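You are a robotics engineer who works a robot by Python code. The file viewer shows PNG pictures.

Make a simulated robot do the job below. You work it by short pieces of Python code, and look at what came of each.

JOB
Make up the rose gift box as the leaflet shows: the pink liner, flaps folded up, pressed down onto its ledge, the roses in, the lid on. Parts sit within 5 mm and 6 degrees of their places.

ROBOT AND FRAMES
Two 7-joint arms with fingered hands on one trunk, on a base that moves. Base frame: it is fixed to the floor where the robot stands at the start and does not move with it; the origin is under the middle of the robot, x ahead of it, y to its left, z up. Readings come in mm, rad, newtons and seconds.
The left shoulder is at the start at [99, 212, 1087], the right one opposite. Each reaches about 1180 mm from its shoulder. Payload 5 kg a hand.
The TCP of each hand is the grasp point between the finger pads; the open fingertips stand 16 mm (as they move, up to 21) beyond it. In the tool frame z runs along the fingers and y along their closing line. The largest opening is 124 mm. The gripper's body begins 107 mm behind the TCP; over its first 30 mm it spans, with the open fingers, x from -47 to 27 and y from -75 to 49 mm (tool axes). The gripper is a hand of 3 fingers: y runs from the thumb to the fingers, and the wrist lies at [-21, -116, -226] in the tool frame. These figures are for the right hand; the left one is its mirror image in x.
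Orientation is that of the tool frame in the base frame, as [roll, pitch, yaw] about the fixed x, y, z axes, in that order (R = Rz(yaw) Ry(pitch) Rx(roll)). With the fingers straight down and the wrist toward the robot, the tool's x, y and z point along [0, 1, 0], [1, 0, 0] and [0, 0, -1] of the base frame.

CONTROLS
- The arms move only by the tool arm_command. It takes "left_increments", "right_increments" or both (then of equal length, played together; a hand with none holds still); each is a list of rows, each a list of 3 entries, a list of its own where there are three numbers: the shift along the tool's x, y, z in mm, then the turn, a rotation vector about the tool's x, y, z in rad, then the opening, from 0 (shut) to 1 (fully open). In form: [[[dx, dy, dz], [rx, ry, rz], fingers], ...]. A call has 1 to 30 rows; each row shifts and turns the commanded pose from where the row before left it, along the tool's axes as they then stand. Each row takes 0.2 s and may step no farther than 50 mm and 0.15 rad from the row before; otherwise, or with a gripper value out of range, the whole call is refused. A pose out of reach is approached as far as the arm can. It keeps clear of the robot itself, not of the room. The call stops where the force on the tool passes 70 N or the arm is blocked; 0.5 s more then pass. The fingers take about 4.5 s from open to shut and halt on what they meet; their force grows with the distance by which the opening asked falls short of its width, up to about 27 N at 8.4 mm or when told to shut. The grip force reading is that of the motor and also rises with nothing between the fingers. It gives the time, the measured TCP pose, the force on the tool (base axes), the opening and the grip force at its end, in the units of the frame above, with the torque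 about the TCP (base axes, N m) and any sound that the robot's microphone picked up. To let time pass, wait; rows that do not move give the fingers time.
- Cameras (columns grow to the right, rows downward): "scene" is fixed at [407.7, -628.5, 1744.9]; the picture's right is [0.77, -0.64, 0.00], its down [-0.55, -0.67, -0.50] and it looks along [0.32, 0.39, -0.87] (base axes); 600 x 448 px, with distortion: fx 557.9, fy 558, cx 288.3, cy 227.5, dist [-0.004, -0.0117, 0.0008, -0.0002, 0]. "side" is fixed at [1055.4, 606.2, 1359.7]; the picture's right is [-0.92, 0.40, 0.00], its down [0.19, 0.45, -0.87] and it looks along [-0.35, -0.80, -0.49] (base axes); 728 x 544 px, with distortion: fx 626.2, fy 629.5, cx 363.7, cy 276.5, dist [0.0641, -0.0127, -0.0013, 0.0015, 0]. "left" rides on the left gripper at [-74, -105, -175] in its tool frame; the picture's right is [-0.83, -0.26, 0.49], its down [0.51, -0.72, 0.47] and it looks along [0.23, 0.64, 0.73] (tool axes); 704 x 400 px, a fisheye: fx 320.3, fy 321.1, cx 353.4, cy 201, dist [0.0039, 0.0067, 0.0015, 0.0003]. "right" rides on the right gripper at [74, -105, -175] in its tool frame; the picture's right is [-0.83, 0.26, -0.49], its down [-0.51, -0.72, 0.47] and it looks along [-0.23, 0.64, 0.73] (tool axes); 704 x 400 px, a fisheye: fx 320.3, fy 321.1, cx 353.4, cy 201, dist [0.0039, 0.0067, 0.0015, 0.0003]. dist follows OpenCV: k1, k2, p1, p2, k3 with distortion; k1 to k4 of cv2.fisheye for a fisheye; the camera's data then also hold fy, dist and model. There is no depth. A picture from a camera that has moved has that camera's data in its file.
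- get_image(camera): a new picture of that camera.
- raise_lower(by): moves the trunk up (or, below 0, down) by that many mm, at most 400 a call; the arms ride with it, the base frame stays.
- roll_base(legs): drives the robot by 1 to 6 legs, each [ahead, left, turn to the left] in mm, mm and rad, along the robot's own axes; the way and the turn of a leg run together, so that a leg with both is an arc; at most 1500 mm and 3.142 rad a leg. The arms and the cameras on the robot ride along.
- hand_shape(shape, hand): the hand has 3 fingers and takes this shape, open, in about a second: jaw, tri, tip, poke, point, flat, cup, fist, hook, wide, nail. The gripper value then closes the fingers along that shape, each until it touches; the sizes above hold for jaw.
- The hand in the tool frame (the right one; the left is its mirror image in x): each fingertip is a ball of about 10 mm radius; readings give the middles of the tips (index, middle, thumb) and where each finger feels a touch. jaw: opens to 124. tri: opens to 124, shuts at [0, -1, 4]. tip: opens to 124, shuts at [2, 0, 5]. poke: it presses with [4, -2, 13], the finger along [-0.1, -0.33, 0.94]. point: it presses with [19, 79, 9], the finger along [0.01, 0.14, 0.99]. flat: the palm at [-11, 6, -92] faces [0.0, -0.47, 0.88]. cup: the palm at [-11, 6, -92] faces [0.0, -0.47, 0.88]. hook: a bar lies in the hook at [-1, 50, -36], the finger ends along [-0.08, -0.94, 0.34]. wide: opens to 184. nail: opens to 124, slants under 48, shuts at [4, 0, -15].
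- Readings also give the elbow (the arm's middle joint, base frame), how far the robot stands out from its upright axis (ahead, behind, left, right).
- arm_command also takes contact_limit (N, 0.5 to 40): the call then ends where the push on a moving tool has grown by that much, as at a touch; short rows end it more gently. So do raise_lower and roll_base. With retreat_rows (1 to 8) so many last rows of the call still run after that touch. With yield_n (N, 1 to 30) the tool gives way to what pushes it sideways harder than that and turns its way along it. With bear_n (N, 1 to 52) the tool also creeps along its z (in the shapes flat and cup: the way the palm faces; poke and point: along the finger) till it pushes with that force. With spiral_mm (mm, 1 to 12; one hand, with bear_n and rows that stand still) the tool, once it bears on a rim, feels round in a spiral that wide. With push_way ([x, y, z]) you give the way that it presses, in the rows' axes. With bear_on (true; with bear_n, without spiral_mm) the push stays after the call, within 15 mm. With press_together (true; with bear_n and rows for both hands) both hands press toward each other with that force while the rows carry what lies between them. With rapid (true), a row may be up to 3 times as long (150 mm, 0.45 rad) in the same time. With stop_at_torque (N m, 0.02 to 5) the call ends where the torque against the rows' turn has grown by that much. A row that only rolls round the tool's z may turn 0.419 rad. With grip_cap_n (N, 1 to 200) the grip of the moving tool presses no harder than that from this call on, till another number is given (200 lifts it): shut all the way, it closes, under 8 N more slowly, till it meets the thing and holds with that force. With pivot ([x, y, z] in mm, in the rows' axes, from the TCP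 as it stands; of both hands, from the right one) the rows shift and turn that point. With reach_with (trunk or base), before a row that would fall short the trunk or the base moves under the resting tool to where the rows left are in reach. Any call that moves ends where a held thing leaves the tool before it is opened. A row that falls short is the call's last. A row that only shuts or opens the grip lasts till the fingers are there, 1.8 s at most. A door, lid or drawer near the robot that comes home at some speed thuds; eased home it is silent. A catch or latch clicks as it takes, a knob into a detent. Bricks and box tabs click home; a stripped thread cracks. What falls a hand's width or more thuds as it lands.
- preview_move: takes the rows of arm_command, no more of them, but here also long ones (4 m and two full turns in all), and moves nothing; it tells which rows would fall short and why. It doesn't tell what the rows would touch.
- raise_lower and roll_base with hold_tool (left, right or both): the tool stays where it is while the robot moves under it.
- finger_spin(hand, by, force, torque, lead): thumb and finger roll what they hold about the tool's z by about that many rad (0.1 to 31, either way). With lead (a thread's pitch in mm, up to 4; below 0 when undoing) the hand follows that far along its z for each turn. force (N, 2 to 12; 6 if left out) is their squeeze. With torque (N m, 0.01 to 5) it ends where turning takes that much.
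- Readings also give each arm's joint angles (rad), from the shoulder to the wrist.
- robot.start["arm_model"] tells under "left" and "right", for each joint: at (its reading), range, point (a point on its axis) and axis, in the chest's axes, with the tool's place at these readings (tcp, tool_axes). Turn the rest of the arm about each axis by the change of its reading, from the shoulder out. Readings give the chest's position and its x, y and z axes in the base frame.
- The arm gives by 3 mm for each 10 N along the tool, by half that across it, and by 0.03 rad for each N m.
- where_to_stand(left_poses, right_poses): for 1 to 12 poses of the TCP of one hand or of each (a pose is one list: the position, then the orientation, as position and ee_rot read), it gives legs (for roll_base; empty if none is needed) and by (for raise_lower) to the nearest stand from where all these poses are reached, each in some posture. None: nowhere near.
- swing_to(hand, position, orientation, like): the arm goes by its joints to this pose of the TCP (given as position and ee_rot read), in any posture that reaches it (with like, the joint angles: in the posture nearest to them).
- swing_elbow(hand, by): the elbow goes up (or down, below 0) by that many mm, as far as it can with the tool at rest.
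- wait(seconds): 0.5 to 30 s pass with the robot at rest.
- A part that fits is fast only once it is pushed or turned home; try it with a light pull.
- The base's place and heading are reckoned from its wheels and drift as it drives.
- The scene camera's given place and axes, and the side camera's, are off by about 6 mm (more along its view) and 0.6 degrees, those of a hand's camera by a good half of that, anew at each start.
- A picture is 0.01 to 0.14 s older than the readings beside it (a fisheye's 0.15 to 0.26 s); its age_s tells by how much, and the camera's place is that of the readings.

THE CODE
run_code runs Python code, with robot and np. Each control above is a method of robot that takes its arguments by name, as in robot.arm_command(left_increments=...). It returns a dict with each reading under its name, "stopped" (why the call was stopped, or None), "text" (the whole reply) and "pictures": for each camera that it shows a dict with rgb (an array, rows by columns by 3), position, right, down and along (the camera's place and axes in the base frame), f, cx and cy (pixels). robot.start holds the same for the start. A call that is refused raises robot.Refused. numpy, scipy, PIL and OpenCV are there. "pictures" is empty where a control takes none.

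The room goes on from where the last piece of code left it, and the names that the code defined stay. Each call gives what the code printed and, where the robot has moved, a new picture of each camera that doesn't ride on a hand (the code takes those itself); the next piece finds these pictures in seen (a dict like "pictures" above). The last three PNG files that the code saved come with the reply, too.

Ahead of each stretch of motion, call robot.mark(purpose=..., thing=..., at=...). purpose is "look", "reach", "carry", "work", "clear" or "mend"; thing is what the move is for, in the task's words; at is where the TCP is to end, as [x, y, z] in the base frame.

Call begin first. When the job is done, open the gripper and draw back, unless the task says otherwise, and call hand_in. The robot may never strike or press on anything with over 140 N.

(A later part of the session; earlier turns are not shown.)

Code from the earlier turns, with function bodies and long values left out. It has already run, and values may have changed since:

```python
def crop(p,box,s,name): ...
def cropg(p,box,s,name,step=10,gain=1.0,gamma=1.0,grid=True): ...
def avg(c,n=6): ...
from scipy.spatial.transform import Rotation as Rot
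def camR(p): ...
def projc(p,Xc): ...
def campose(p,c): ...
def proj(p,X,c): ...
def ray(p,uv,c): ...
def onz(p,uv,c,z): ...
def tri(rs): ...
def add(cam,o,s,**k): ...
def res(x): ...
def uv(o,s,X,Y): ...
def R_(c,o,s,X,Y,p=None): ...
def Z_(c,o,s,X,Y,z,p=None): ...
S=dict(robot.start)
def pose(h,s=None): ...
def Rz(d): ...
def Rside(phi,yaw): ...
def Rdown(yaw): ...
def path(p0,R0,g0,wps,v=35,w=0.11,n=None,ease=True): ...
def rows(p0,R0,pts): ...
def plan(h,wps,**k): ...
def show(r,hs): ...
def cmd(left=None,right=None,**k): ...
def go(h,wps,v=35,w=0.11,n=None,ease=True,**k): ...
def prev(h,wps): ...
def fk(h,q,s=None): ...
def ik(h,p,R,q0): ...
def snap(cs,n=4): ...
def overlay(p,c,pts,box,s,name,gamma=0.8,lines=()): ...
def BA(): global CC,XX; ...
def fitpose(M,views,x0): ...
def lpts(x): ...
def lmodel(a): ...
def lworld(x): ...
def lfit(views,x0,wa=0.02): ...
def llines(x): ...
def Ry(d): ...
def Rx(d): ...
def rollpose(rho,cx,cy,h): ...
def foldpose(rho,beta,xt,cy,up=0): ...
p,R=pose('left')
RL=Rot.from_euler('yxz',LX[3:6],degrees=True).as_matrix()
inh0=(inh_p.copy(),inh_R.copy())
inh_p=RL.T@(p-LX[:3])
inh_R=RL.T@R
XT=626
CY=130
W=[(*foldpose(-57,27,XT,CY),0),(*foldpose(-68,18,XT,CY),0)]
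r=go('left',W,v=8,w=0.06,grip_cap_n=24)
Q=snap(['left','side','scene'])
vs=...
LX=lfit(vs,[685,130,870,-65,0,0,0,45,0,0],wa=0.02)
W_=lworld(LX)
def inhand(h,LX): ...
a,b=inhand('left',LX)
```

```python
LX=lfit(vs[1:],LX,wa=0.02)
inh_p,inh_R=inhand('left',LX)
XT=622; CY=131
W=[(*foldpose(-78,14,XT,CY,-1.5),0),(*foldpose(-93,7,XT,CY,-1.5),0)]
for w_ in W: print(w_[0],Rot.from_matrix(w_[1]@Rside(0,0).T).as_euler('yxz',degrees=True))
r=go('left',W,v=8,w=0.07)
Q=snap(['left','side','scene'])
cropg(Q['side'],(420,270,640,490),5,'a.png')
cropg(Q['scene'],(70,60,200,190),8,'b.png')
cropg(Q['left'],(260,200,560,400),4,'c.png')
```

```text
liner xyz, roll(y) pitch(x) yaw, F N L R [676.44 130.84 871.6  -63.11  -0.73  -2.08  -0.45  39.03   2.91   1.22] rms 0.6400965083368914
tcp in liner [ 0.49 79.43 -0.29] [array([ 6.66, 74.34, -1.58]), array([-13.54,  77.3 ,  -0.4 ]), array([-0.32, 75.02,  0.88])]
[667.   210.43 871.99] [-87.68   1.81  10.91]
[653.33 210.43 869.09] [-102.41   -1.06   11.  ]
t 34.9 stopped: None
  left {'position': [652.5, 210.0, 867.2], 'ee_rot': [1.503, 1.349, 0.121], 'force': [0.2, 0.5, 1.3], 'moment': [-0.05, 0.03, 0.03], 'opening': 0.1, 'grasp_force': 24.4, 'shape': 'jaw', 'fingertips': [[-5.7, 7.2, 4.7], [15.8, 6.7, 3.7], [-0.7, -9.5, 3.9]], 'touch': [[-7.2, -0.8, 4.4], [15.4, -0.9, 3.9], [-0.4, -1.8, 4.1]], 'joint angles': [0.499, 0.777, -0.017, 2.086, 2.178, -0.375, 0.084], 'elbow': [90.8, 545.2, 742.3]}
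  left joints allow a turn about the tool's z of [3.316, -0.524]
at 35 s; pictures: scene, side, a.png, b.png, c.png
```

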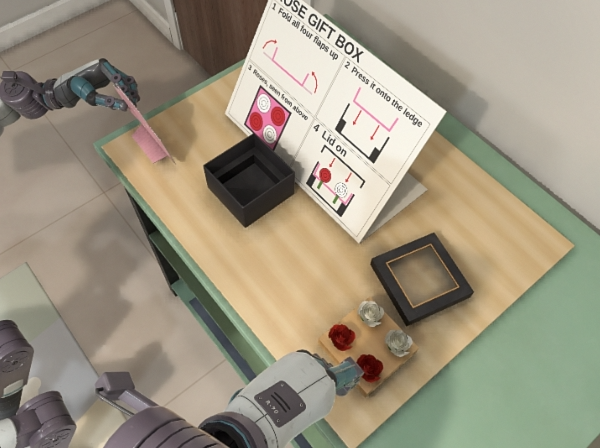

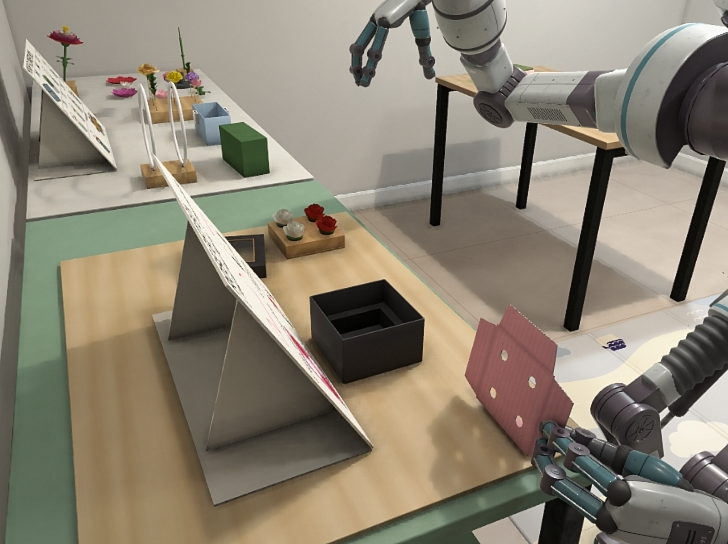

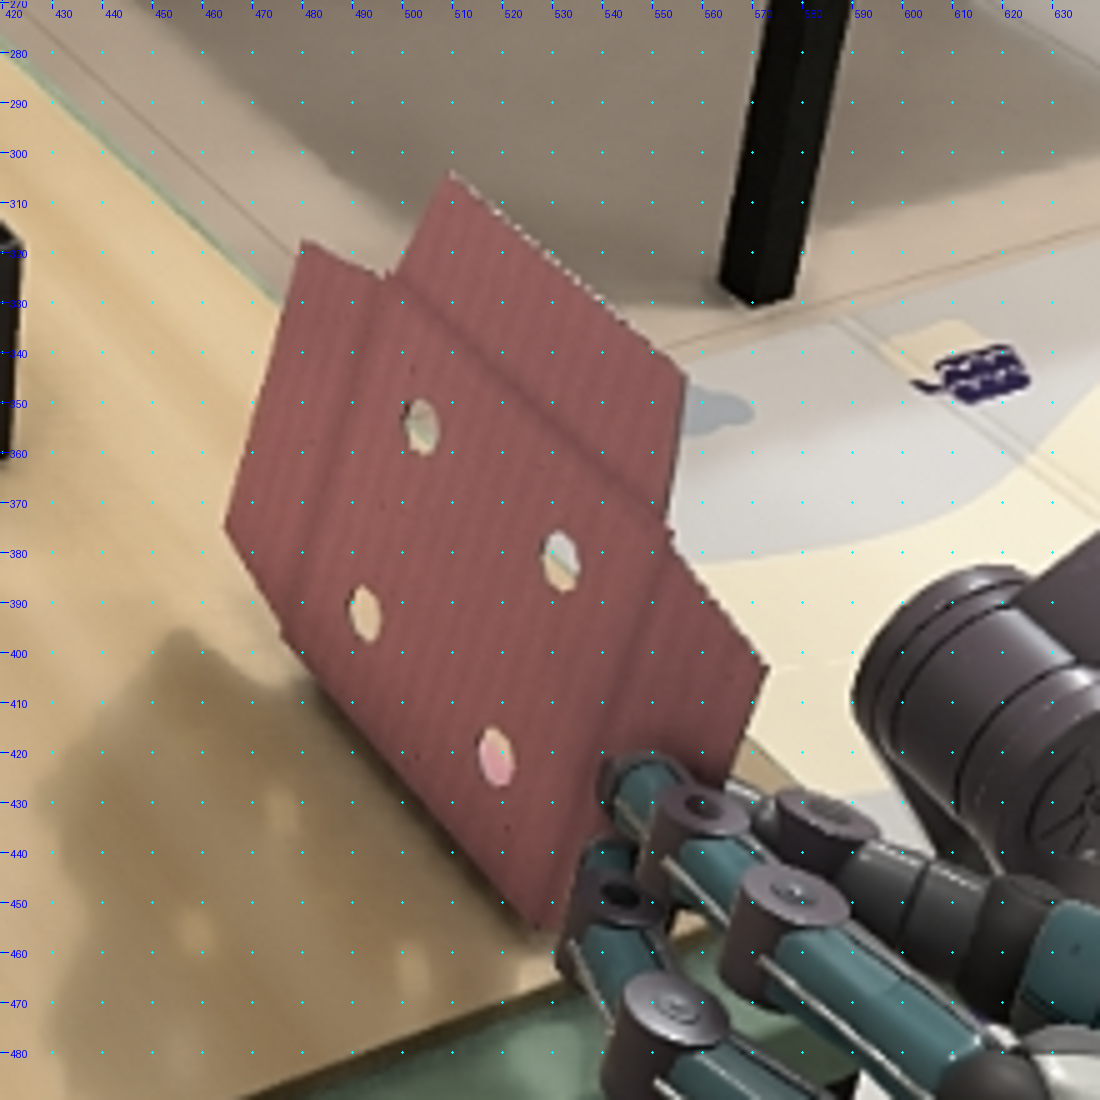

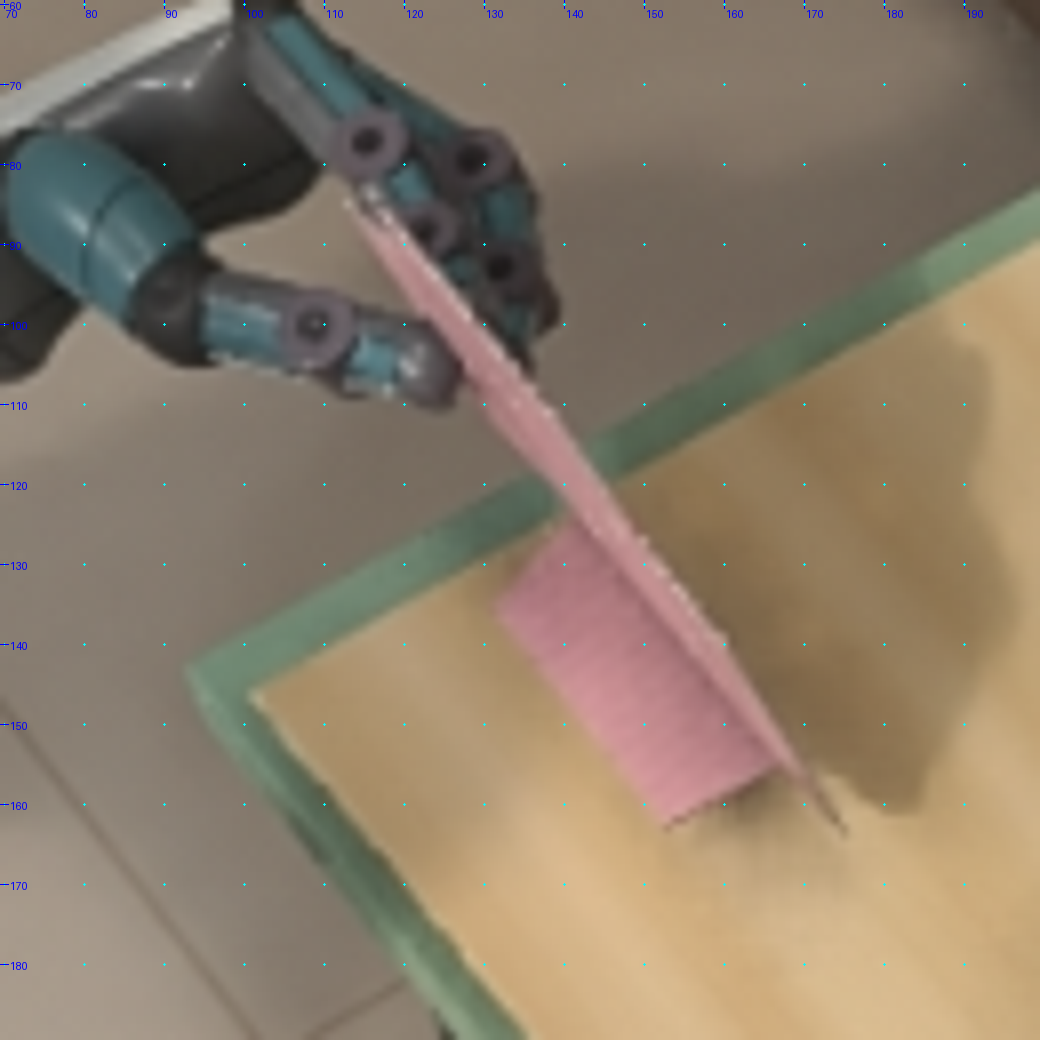

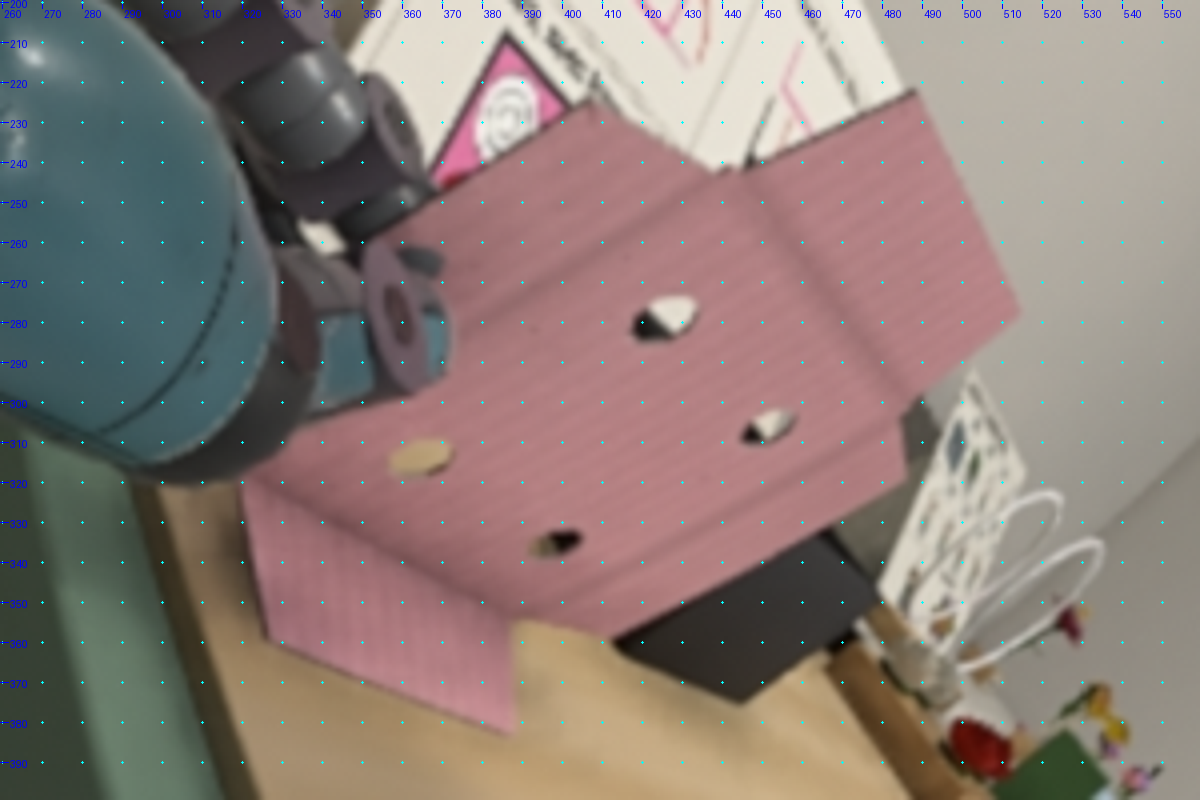

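```python
vs=[('side',Q['side'],(420,270),5,dict(fRF=(302,238),fFR=(450,172),fRN=(223,526),fFL=(688,375),fLF=(770,666),hFR=(421,426),hFL=(561,561),hNR=(365,613),hNL=(496,756))),
('scene',Q['scene'],(70,60),8,dict(fRN=(848,838),fNR=(665,829),fNL=(490,604))),
('left',Q['left'],(260,200),4,dict(hFL=(664,318),hFR=(768,427),hNL=(420,457),hNR=(556,543),fLF=(598,98),fFL=(917,90),fFR=(1022,314),fRF=(906,480),fRN=(612,644),fNR=(514,735),fNL=(268,637)))]
LX=lfit(vs,[652,130,870,-93,0,0,0,85,0,0],wa=0.02)
a,b=inhand('left',LX)
print('rot rel',np.degrees(Rot.from_matrix(b@inh0[1].T).as_rotvec()))
inh_p,inh_R=np.array([0.4,80,-1.8]),inh0[1]
p,R=pose('left')
XT=740; CY=130
W=[(p+[6,0,14],Ry(14)@R,0),(np.array([672,210,885.]),Ry(-40)@inh_R,0),(*foldpose(35,35,XT,CY,9),0)]
print(W[-1][0])
rw=plan('left',W,v=15,w=0.125); print(len(rw))
print(robot.preview_move(left_increments=rw)['text'])
robot.mark(purpose='work',thing='far flap of the pink liner',at=[float(x) for x in foldpose(90,6,XT,CY)[0]])
r=cmd(left=rw)
Q=snap(['left','side','scene'])
cropg(Q['side'],(380,290,640,510),5,'a.png')
cropg(Q['scene'],(80,60,210,190),8,'b.png')
cropg(Q['left'],(260,200,560,400),4,'c.png')
```

```text
liner xyz, roll(y) pitch(x) yaw, F N L R [ 650.61  129.05  870.03 -100.82    0.07   -2.38    0.04   84.7     6.04    0.02] rms 1.2568569961297122
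tcp in liner [-2.61 80.96  1.99] [array([ 4.44, 76.25,  2.  ]), array([-18.13,  77.49,   1.53]), array([-2.38, 76.55,  2.83])]
rot rel [11.16 -2.61 -3.32]
[666.23 210.   869.46]
24
every row is in reach
left fingertips at the last pose, as now bent (base frame): [[666.0, 206.0, 862.0], [650.0, 206.0, 874.0], [672.0, 207.0, 878.0]]
t 40.4 stopped: None
  left {'position': [668.5, 210.6, 871.5], 'ee_rot': [-1.63, -0.624, -3.1], 'force': [-0.6, 0.1, 0.5], 'moment': [0.04, 0.0, -0.01], 'opening': 0.1, 'grasp_force': 24.2, 'shape': 'jaw', 'fingertips': [[-4.0, 6.5, 5.0], [15.8, 6.7, 3.7], [0.5, -10.0, 2.8]], 'touch': [[-3.9, -0.7, 3.3], [16.8, -1.2, 3.2], [0.9, -2.2, 3.8]], 'joint angles': [1.618, 1.087, -1.002, 1.695, 2.33, -1.522, 2.442], 'elbow': [318.2, 618.6, 968.9]}
  left joints allow a turn about the tool's z of [5.411, -0.873]
at 40 s; pictures: scene, side, a.png, b.png, c.png
```

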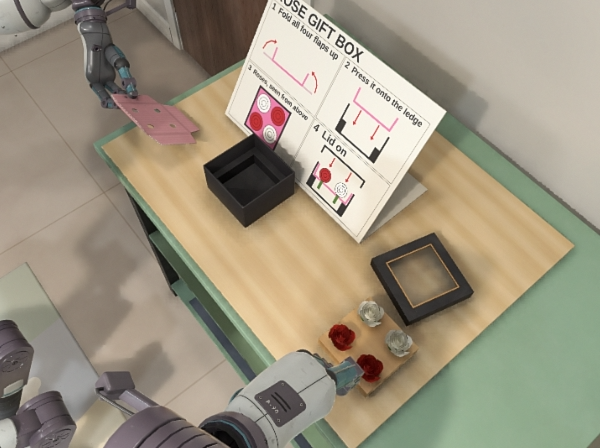

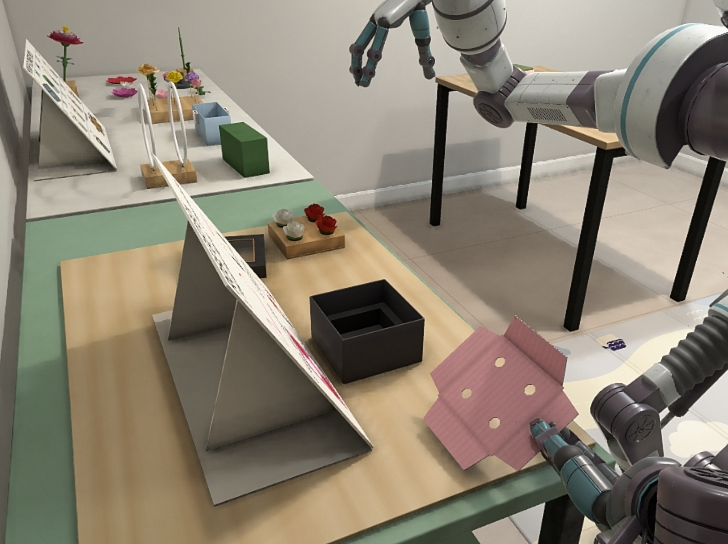

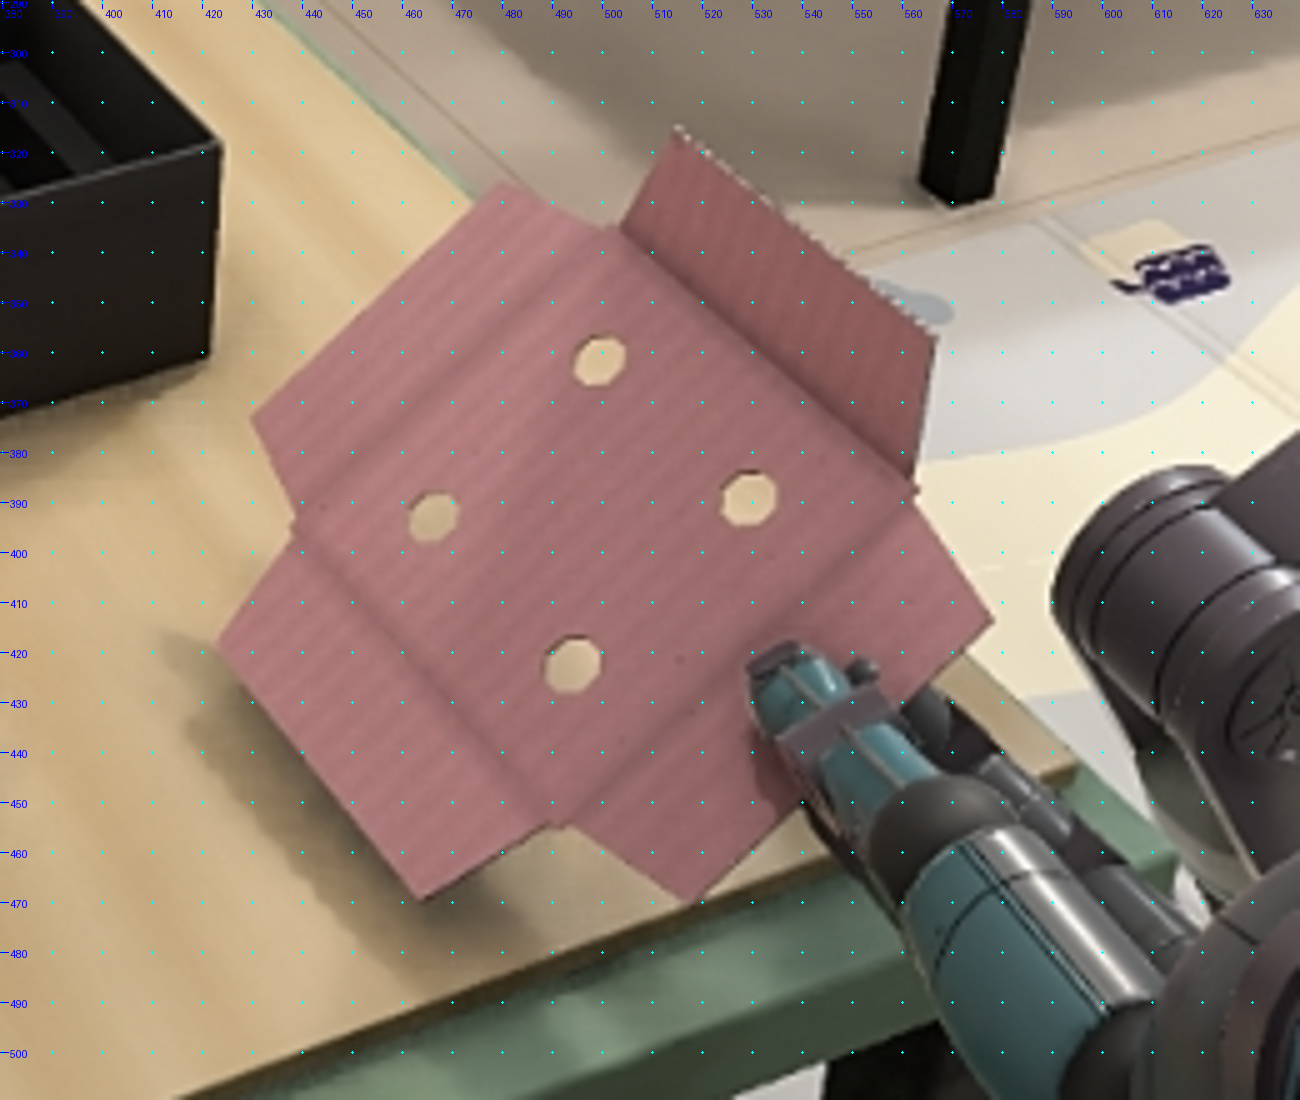

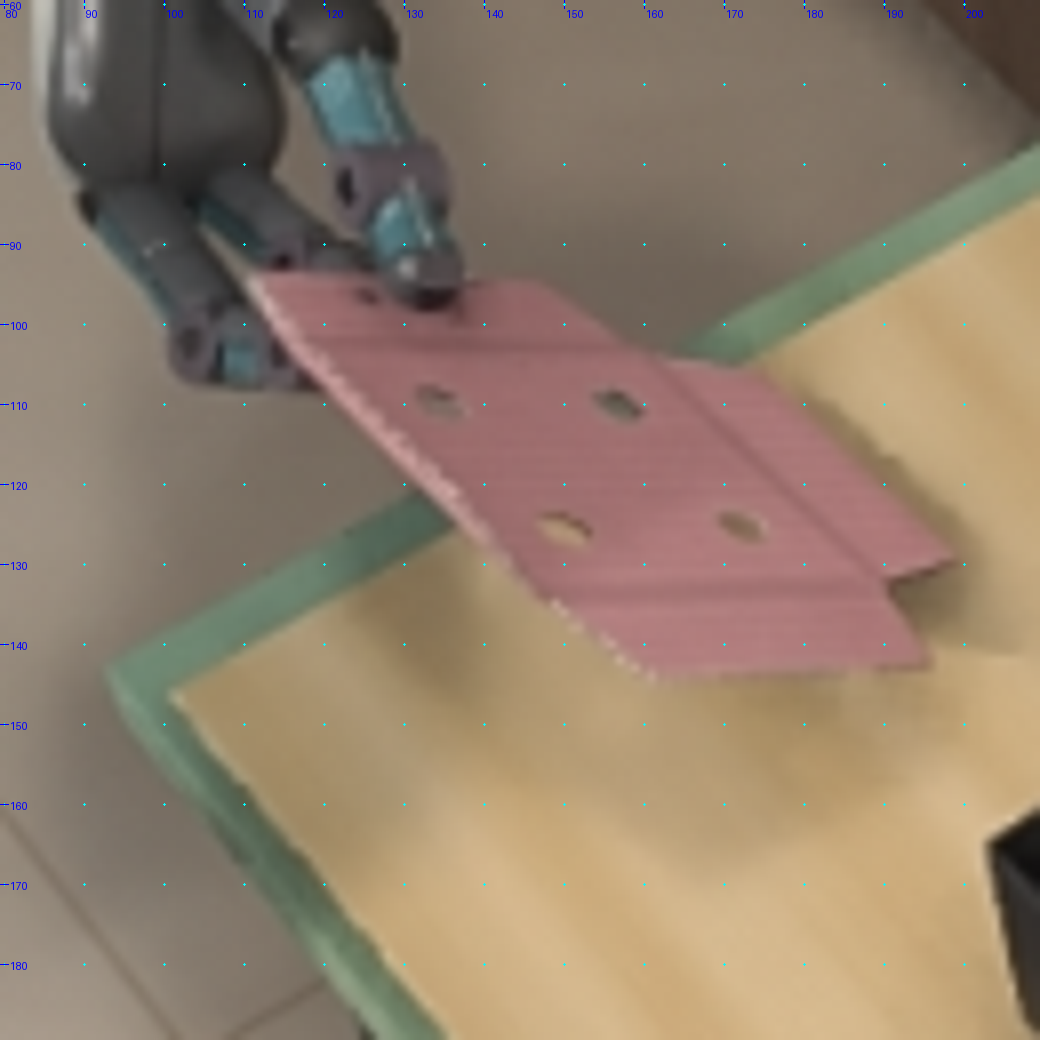

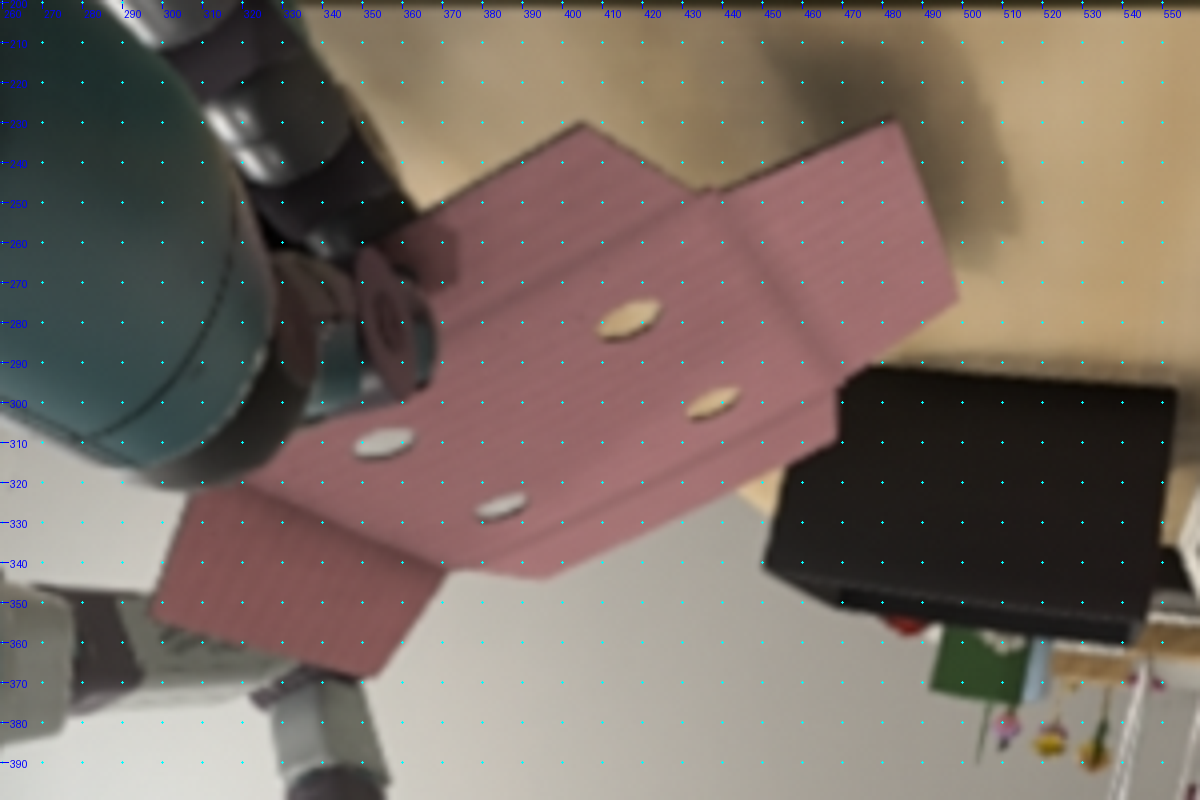

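```python
vs=[('side',Q['side'],(380,290),5,dict(fRF=(249,416),fFR=(212,647),fRN=(501,179),fFL=(420,900),fLF=(690,905),fLN=(996,621),fNR=(677,125),fNL=(940,334),hFR=(434,517),hFL=(572,664),hNR=(600,360),hNL=(748,498))),
('scene',Q['scene'],(80,60),8,dict(fRF=(934,667),fFR=(960,558),hFL=(619,404),hFR=(742,525),hNR=(565,529),hNL=(440,401),fLF=(535,279))),
('left',Q['left'],(260,200),4,dict(hFL=(629,321),hFR=(712,404),hNL=(384,444),hNR=(501,507),fLF=(582,124),fFL=(896,118),fFR=(961,300),fRF=(837,440),fRN=(545,581),fNR=(374,680),fNL=(148,616)))]
LX=lfit(vs,[668,130,872,35,0,0,0,45,0,0],wa=0.02)
a,b=inhand('left',LX)
print('rot rel',np.degrees(Rot.from_matrix(b@inh0[1].T).as_rotvec()))
W_=lworld(LX); print(W_['fFL'],W_['fFR'])
```

```text
liner xyz, roll(y) pitch(x) yaw, F N L R [672.41 130.4  876.48  35.79  -1.61   2.46  -0.38  43.06  -1.39   1.06] rms 0.4395235813454189
tcp in liner [ 1.21 80.4  -2.48] [array([ 5.16, 77.11, -2.05]), array([-15.54,  76.85,  -1.56]), array([ 0.37, 76.42, -0.6 ])]
rot rel [ 2.88 -0.83 -0.59]
[742.7  176.98 822.89] [746.56  87.1  825.41]
at 40 s; pictures: none, as the robot has not moved
```

```python
q0=np.array(S['left_joint angles'])
for yaw in (-10,5,20,35):
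    q=q0.copy(); out=[]
    for rho in (50,65,80,90,100,105):
        q,e=ik('left',np.array([705,210,870.]),Rz(yaw)@Ry(rho)@Rside(0,0),q); out.append(round(e,1))
    print(yaw,out,q,fk('left',q)[2][3])
    r=prev('left',[([705,210,870.],Rz(yaw)@Ry(rho)@Rside(0,0),0) for rho in (65,80,90,100,105)])
```

```text
-10 [np.float64(0.0), np.float64(0.0), np.float64(0.1), np.float64(5.7), np.float64(41.5), np.float64(64.6)] [ 1.82  0.8  -1.4   1.16  2.86 -2.01  3.  ] [433.56 529.61 960.73]
left hand would fall short: row 4, 5 (row 4: joint 5, 6 at its end (1 is at the shoulder); short by 3.0 mm and 0.192 rad; the last pose is in reach with the trunk moved by -50.0 mm; with reach_with the robot looks for a place from which the rows are in reach)
left fingertips at the last pose, as now bent (base frame): [[696.0, 206.0, 867.0], [701.0, 207.0, 886.0], [713.0, 205.0, 867.0]]
5 [np.float64(0.0), np.float64(0.0), np.float64(0.0), np.float64(3.1), np.float64(49.3), np.float64(72.4)] [ 1.68  0.89 -1.23  1.26  2.86 -1.82  3.  ] [388.6  560.06 932.94]
left hand would fall short: row 4, 5 (row 4: joint 5, 7 at its end (1 is at the shoulder); short by 1.0 mm and 0.175 rad; another posture of the arm reaches the last pose; with reach_with the robot looks for a place from which the rows are in reach)
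left fingertips at the last pose, as now bent (base frame): [[697.0, 204.0, 867.0], [702.0, 206.0, 886.0], [714.0, 208.0, 867.0]]
20 [np.float64(0.0), np.float64(0.0), np.float64(0.0), np.float64(9.3), np.float64(53.3), np.float64(75.5)] [ 1.44  0.99 -0.99  1.47  2.86 -1.5   3.  ] [318.85 595.29 903.86]
left hand would fall short: row 4, 5 (row 4: joint 5, 7 at its end (1 is at the shoulder); short by 2.0 mm and 0.192 rad; another posture of the arm reaches the last pose; with reach_with the robot looks for a place from which the rows are in reach)
left fingertips at the last pose, as now bent (base frame): [[699.0, 203.0, 867.0], [703.0, 205.0, 886.0], [714.0, 210.0, 867.0]]
35 [np.float64(0.0), np.float64(0.0), np.float64(0.0), np.float64(11.1), np.float64(50.2), np.float64(69.9)] [ 1.15  1.04 -0.72  1.68  2.86 -1.17  3.  ] [250.45 612.87 874.36]
left hand would fall short: row 4, 5 (row 4: joint 5, 7 at its end (1 is at the shoulder); short by 2.0 mm and 0.209 rad; another posture of the arm reaches the last pose; with reach_with the robot looks for a place from which the rows are in reach)
left fingertips at the last pose, as now bent (base frame): [[701.0, 202.0, 867.0], [704.0, 205.0, 886.0], [714.0, 213.0, 867.0]]
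at 40 s; pictures: scene, side
```

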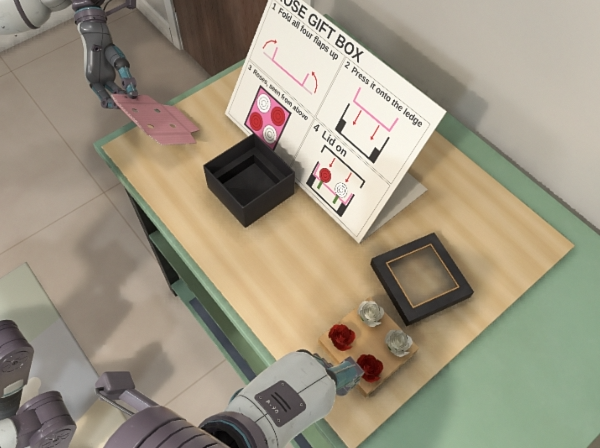

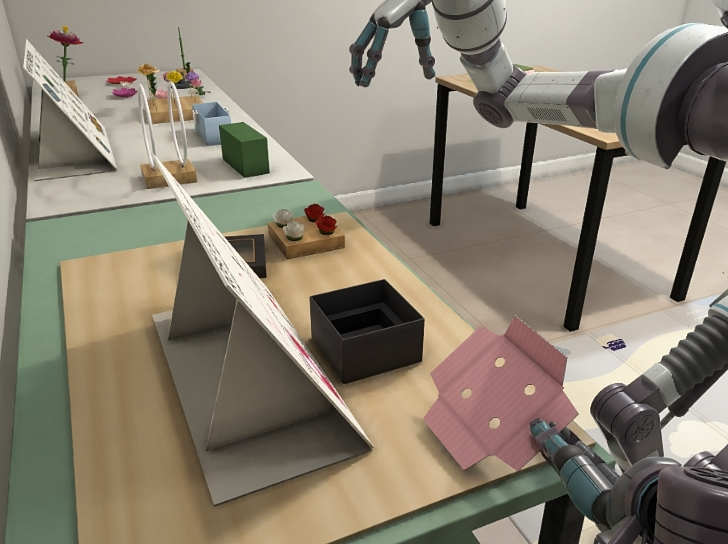

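```python
un_p,un_R=a.copy(),b.copy()
def loaded(dx,dy):
    global inh_p,inh_R
    inh_p=un_p; inh_R=Rot.from_rotvec(np.radians([dx,dy,0])).as_matrix()@un_R
XT=742; CY=130; W=[]
for rho,beta,dx,dy,up in [(43,43,0,0,0),(50,40,4,5,-1),(60,30,6,8,-1.5),(70,20,7,8,-1.5)]:
    loaded(dx,dy); W.append((*foldpose(rho,beta,XT,CY,up),0))
for w_ in W: print(w_[0],Rot.from_matrix(w_[1]@Rside(0,0).T).as_euler('yxz',degrees=True))
r=go('left',W,v=8,w=0.07)
Q=snap(['left','side','scene'])
cropg(Q['side'],(380,290,640,510),5,'a.png')
cropg(Q['left'],(260,200,560,400),4,'c.png')
```

```text
[675.96 210.4  869.19] [43.08  4.07 -2.59]
[679.33 210.4  871.59] [55.31  5.86 -6.57]
[683.34 210.4  871.94] [68.4   5.2  -9.48]
[689.13 210.4  870.89] [ 78.33   3.75 -11.19]
t 43.7 stopped: None
  left {'position': [688.0, 210.6, 870.5], 'ee_rot': [-1.841, -1.352, -3.076], 'force': [0.1, 0.2, 0.0], 'moment': [-0.06, -0.05, 0.05], 'opening': 0.1, 'grasp_force': 23.9, 'shape': 'jaw', 'fingertips': [[-8.1, 5.2, 5.1], [16.3, 9.2, 5.1], [0.5, -10.0, 2.8]], 'touch': [[-7.3, -0.9, 4.1], [17.3, 2.1, 3.4], [0.0, -2.0, 5.0]], 'joint angles': [1.749, 0.831, -1.157, 1.279, 2.635, -2.009, 2.901], 'elbow': [419.2, 542.5, 947.3]}
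  left joints allow a turn about the tool's z of [5.236, -0.175]
at 44 s; pictures: scene, side, a.png, c.png
```

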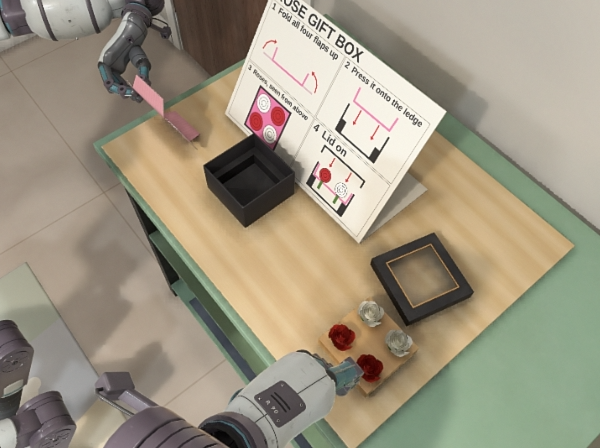

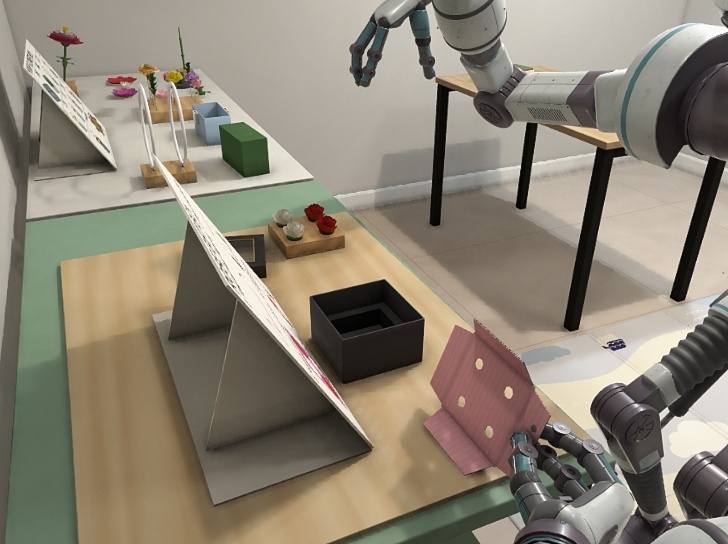

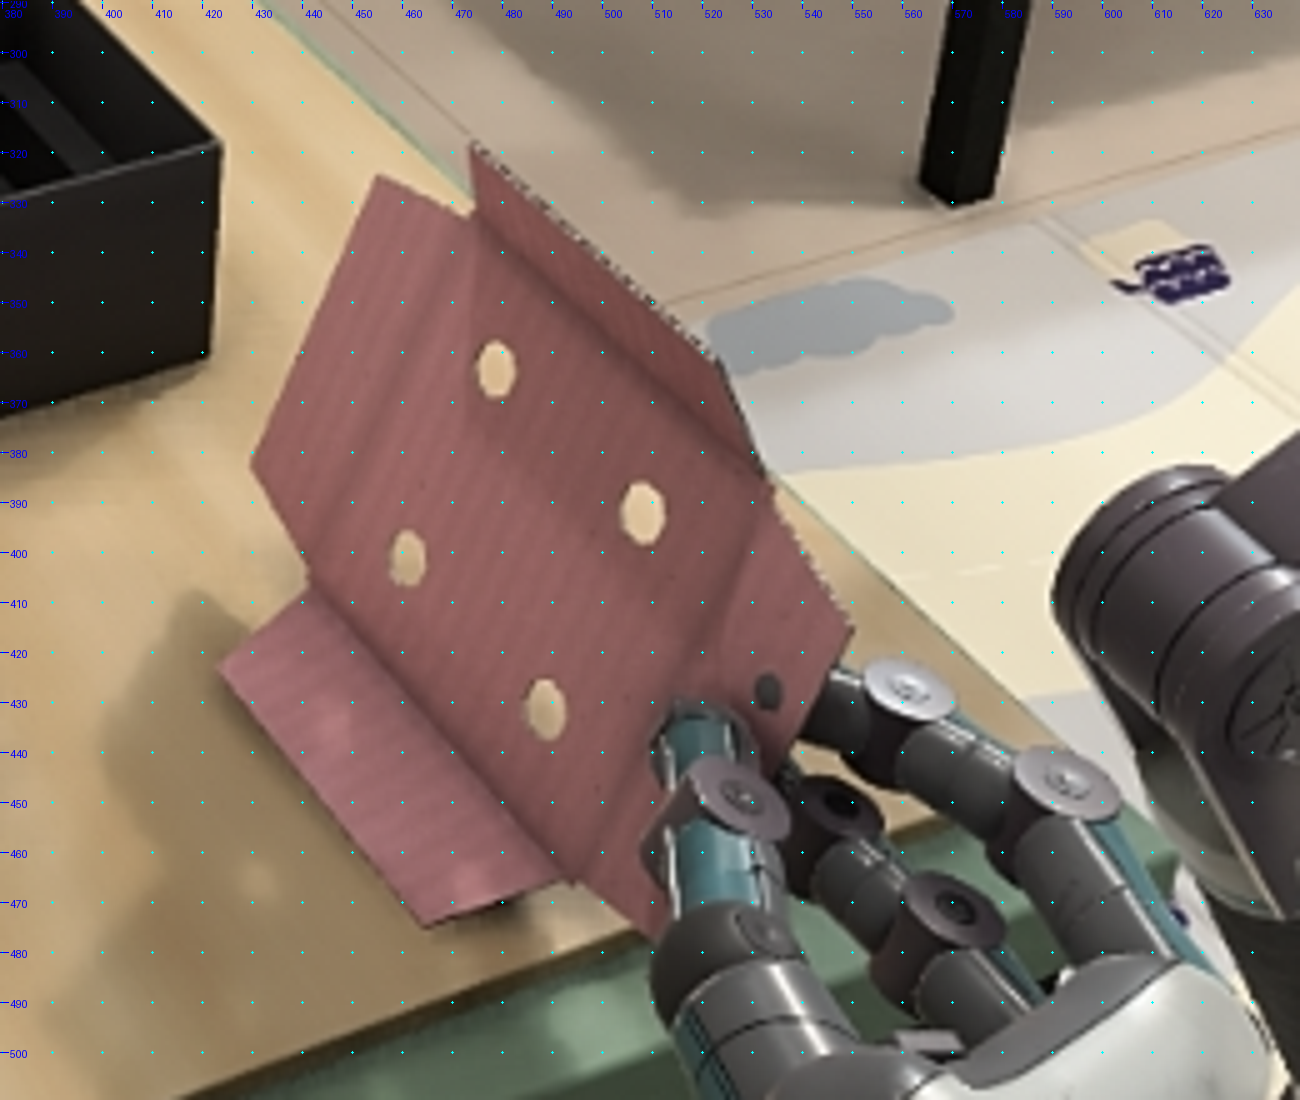

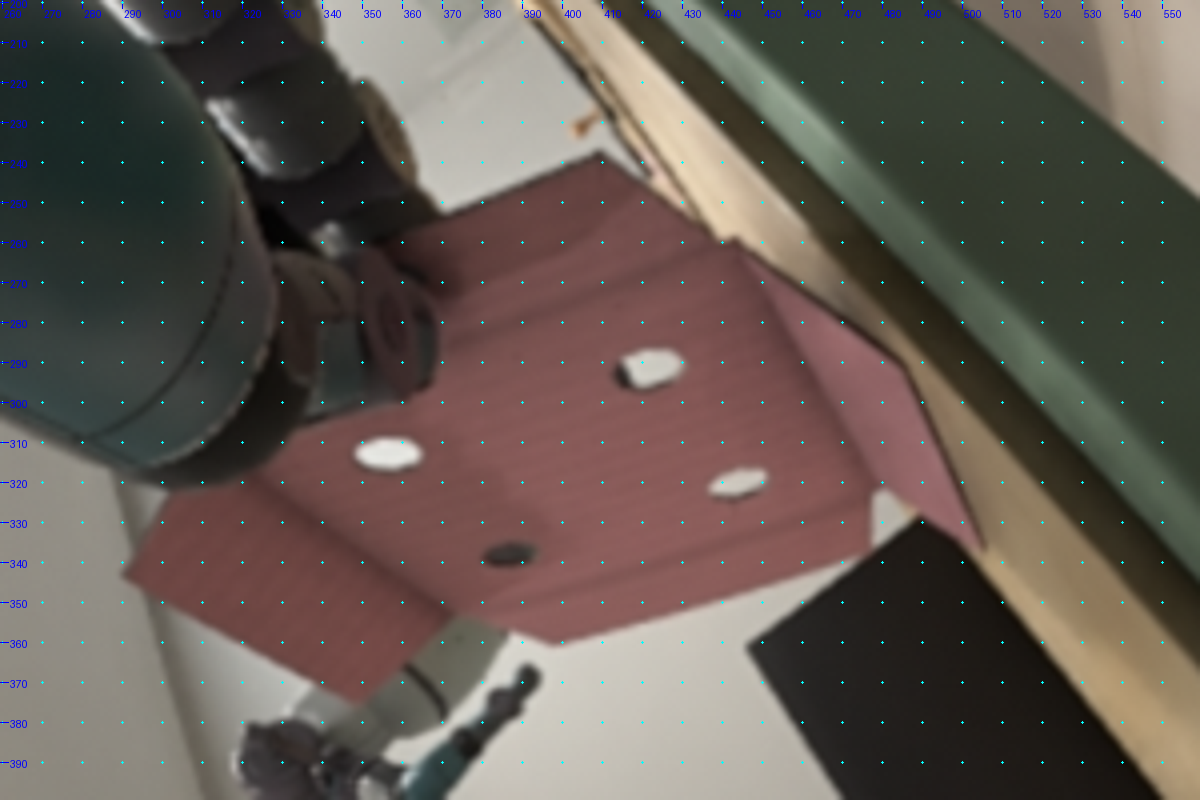

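```python
vs=[('side',Q['side'],(380,290),5,dict(fRF=(249,464),fFR=(215,666),fRN=(377,173),fFL=(425,928),fLN=(856,627),fNR=(471,140),fNL=(719,356),hFR=(408,558),hFL=(545,709),hNR=(496,368),hNL=(643,513))),
('left',Q['left'],(260,200),4,dict(hFL=(649,369),hFR=(738,483),hNL=(388,453),hNR=(509,554),fLF=(601,152),fFL=(905,370),fFR=(984,555),fRF=(872,552),fRN=(556,648),fNR=(359,706),fNL=(120,576)))]
LX=lfit(vs,[688,130,872,70,0,0,45,43,0,0],wa=0.02)
inh_p,inh_R=inhand('left',LX)
W_=lworld(LX); print(W_['fFL'],W_['fFR'],W_['cFL'])
W=[(*foldpose(rho,beta,XT,CY,-1.5),0) for rho,beta in [(78,12),(90,4)]]
for w_ in W: print(w_[0],Rot.from_matrix(w_[1]@Rside(0,0).T).as_euler('yxz',degrees=True))
rw=plan('left',W,v=8,w=0.07)
print(len(rw),robot.preview_move(left_increments=rw)['text'])
```

```text
liner xyz, roll(y) pitch(x) yaw, F N L R [689.77 128.73 871.79  69.25  -1.89   2.32  55.41  42.43   2.29   1.35] rms 0.6436448283962054
tcp in liner [-0.77 81.87  1.94] [array([ 6.58, 77.95,  0.72]), array([-18.19,  78.45,   1.53]), array([-0.48, 76.53,  2.59])]
[740.68 173.84 810.72] [744.32  83.97 813.68] [707.09 182.76 818.57]
[698.85 211.87 871.57] [ 86.86   3.03 -14.33]
[709.82 211.87 867.66] [ 98.48   0.02 -14.64]
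8 left hand would fall short: row 4, 5, 6 (row 4: joint 5, 6 at its end (1 is at the shoulder); short by 5.0 mm and 0.07 rad; the last pose is in reach with the trunk moved by -200.0 mm; with reach_with the robot looks for a place from which the rows are in reach)
left fingertips at the last pose, as now bent (base frame): [[702.0, 209.0, 860.0], [702.0, 209.0, 884.0], [719.0, 206.0, 866.0]]
at 44 s; pictures: scene, side
```

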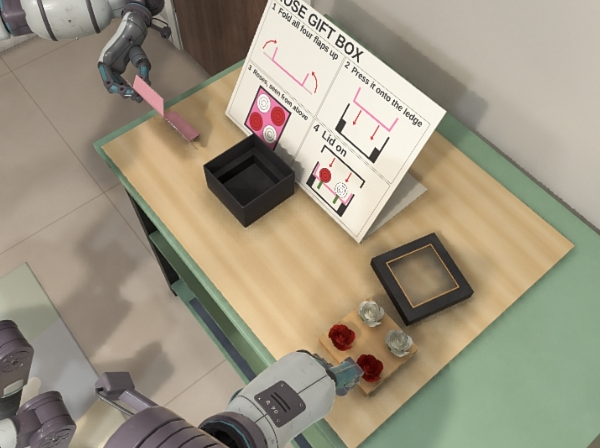

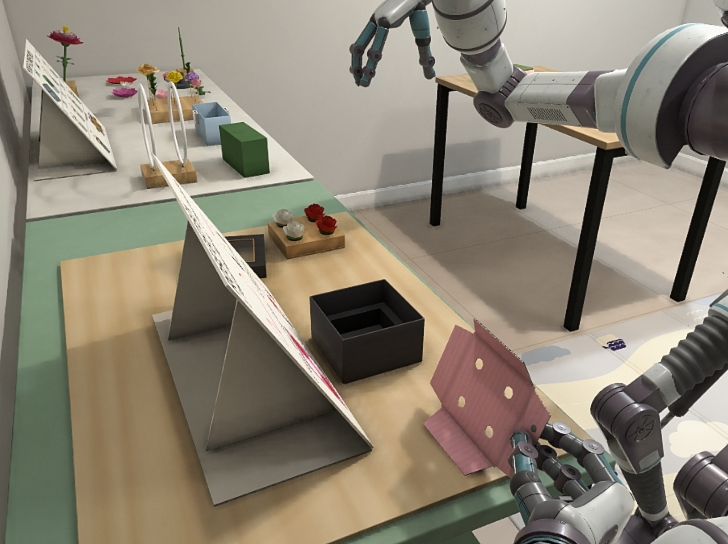

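```python
W=[([698,211,870.],Rz(-9)@Rx(2.5)@Ry(85)@Rside(0,0),0),([709,211,866.],Rz(-7)@Rx(1.5)@Ry(90)@Rside(0,0),0)]
rw=plan('left',W,v=6,w=0.05)
t=robot.preview_move(left_increments=rw)['text']; print(len(rw),t)
if 'every row' in t:
    r=cmd(left=rw)
    Q=snap(['left','side','scene'])
    cropg(Q['side'],(380,290,640,510),5,'a.png')
    cropg(Q['left'],(260,200,560,400),4,'c.png')
```

```text
7 every row is in reach
left fingertips at the last pose, as now bent (base frame): [[703.0, 207.0, 857.0], [699.0, 207.0, 881.0], [718.0, 207.0, 866.0]]
t 45.8 stopped: None
  left {'position': [709.2, 211.2, 865.0], 'ee_rot': [3.081, -1.544, -1.633], 'force': [-0.5, 0.7, 1.2], 'moment': [-0.04, -0.07, -0.01], 'opening': 0.1, 'grasp_force': 23.7, 'shape': 'jaw', 'fingertips': [[-8.1, 5.2, 5.1], [15.3, 7.5, 3.8], [-0.1, -9.8, 3.2]], 'touch': [[-7.3, -0.9, 4.1], [16.3, -0.3, 3.7], [0.2, -2.5, 5.0]], 'joint angles': [1.796, 0.81, -1.297, 1.176, 2.817, -1.99, 3.009], 'elbow': [430.3, 535.5, 957.6]}
  left joints allow a turn about the tool's z of [5.585, 0.0]
at 46 s; pictures: scene, side, a.png, c.png
```

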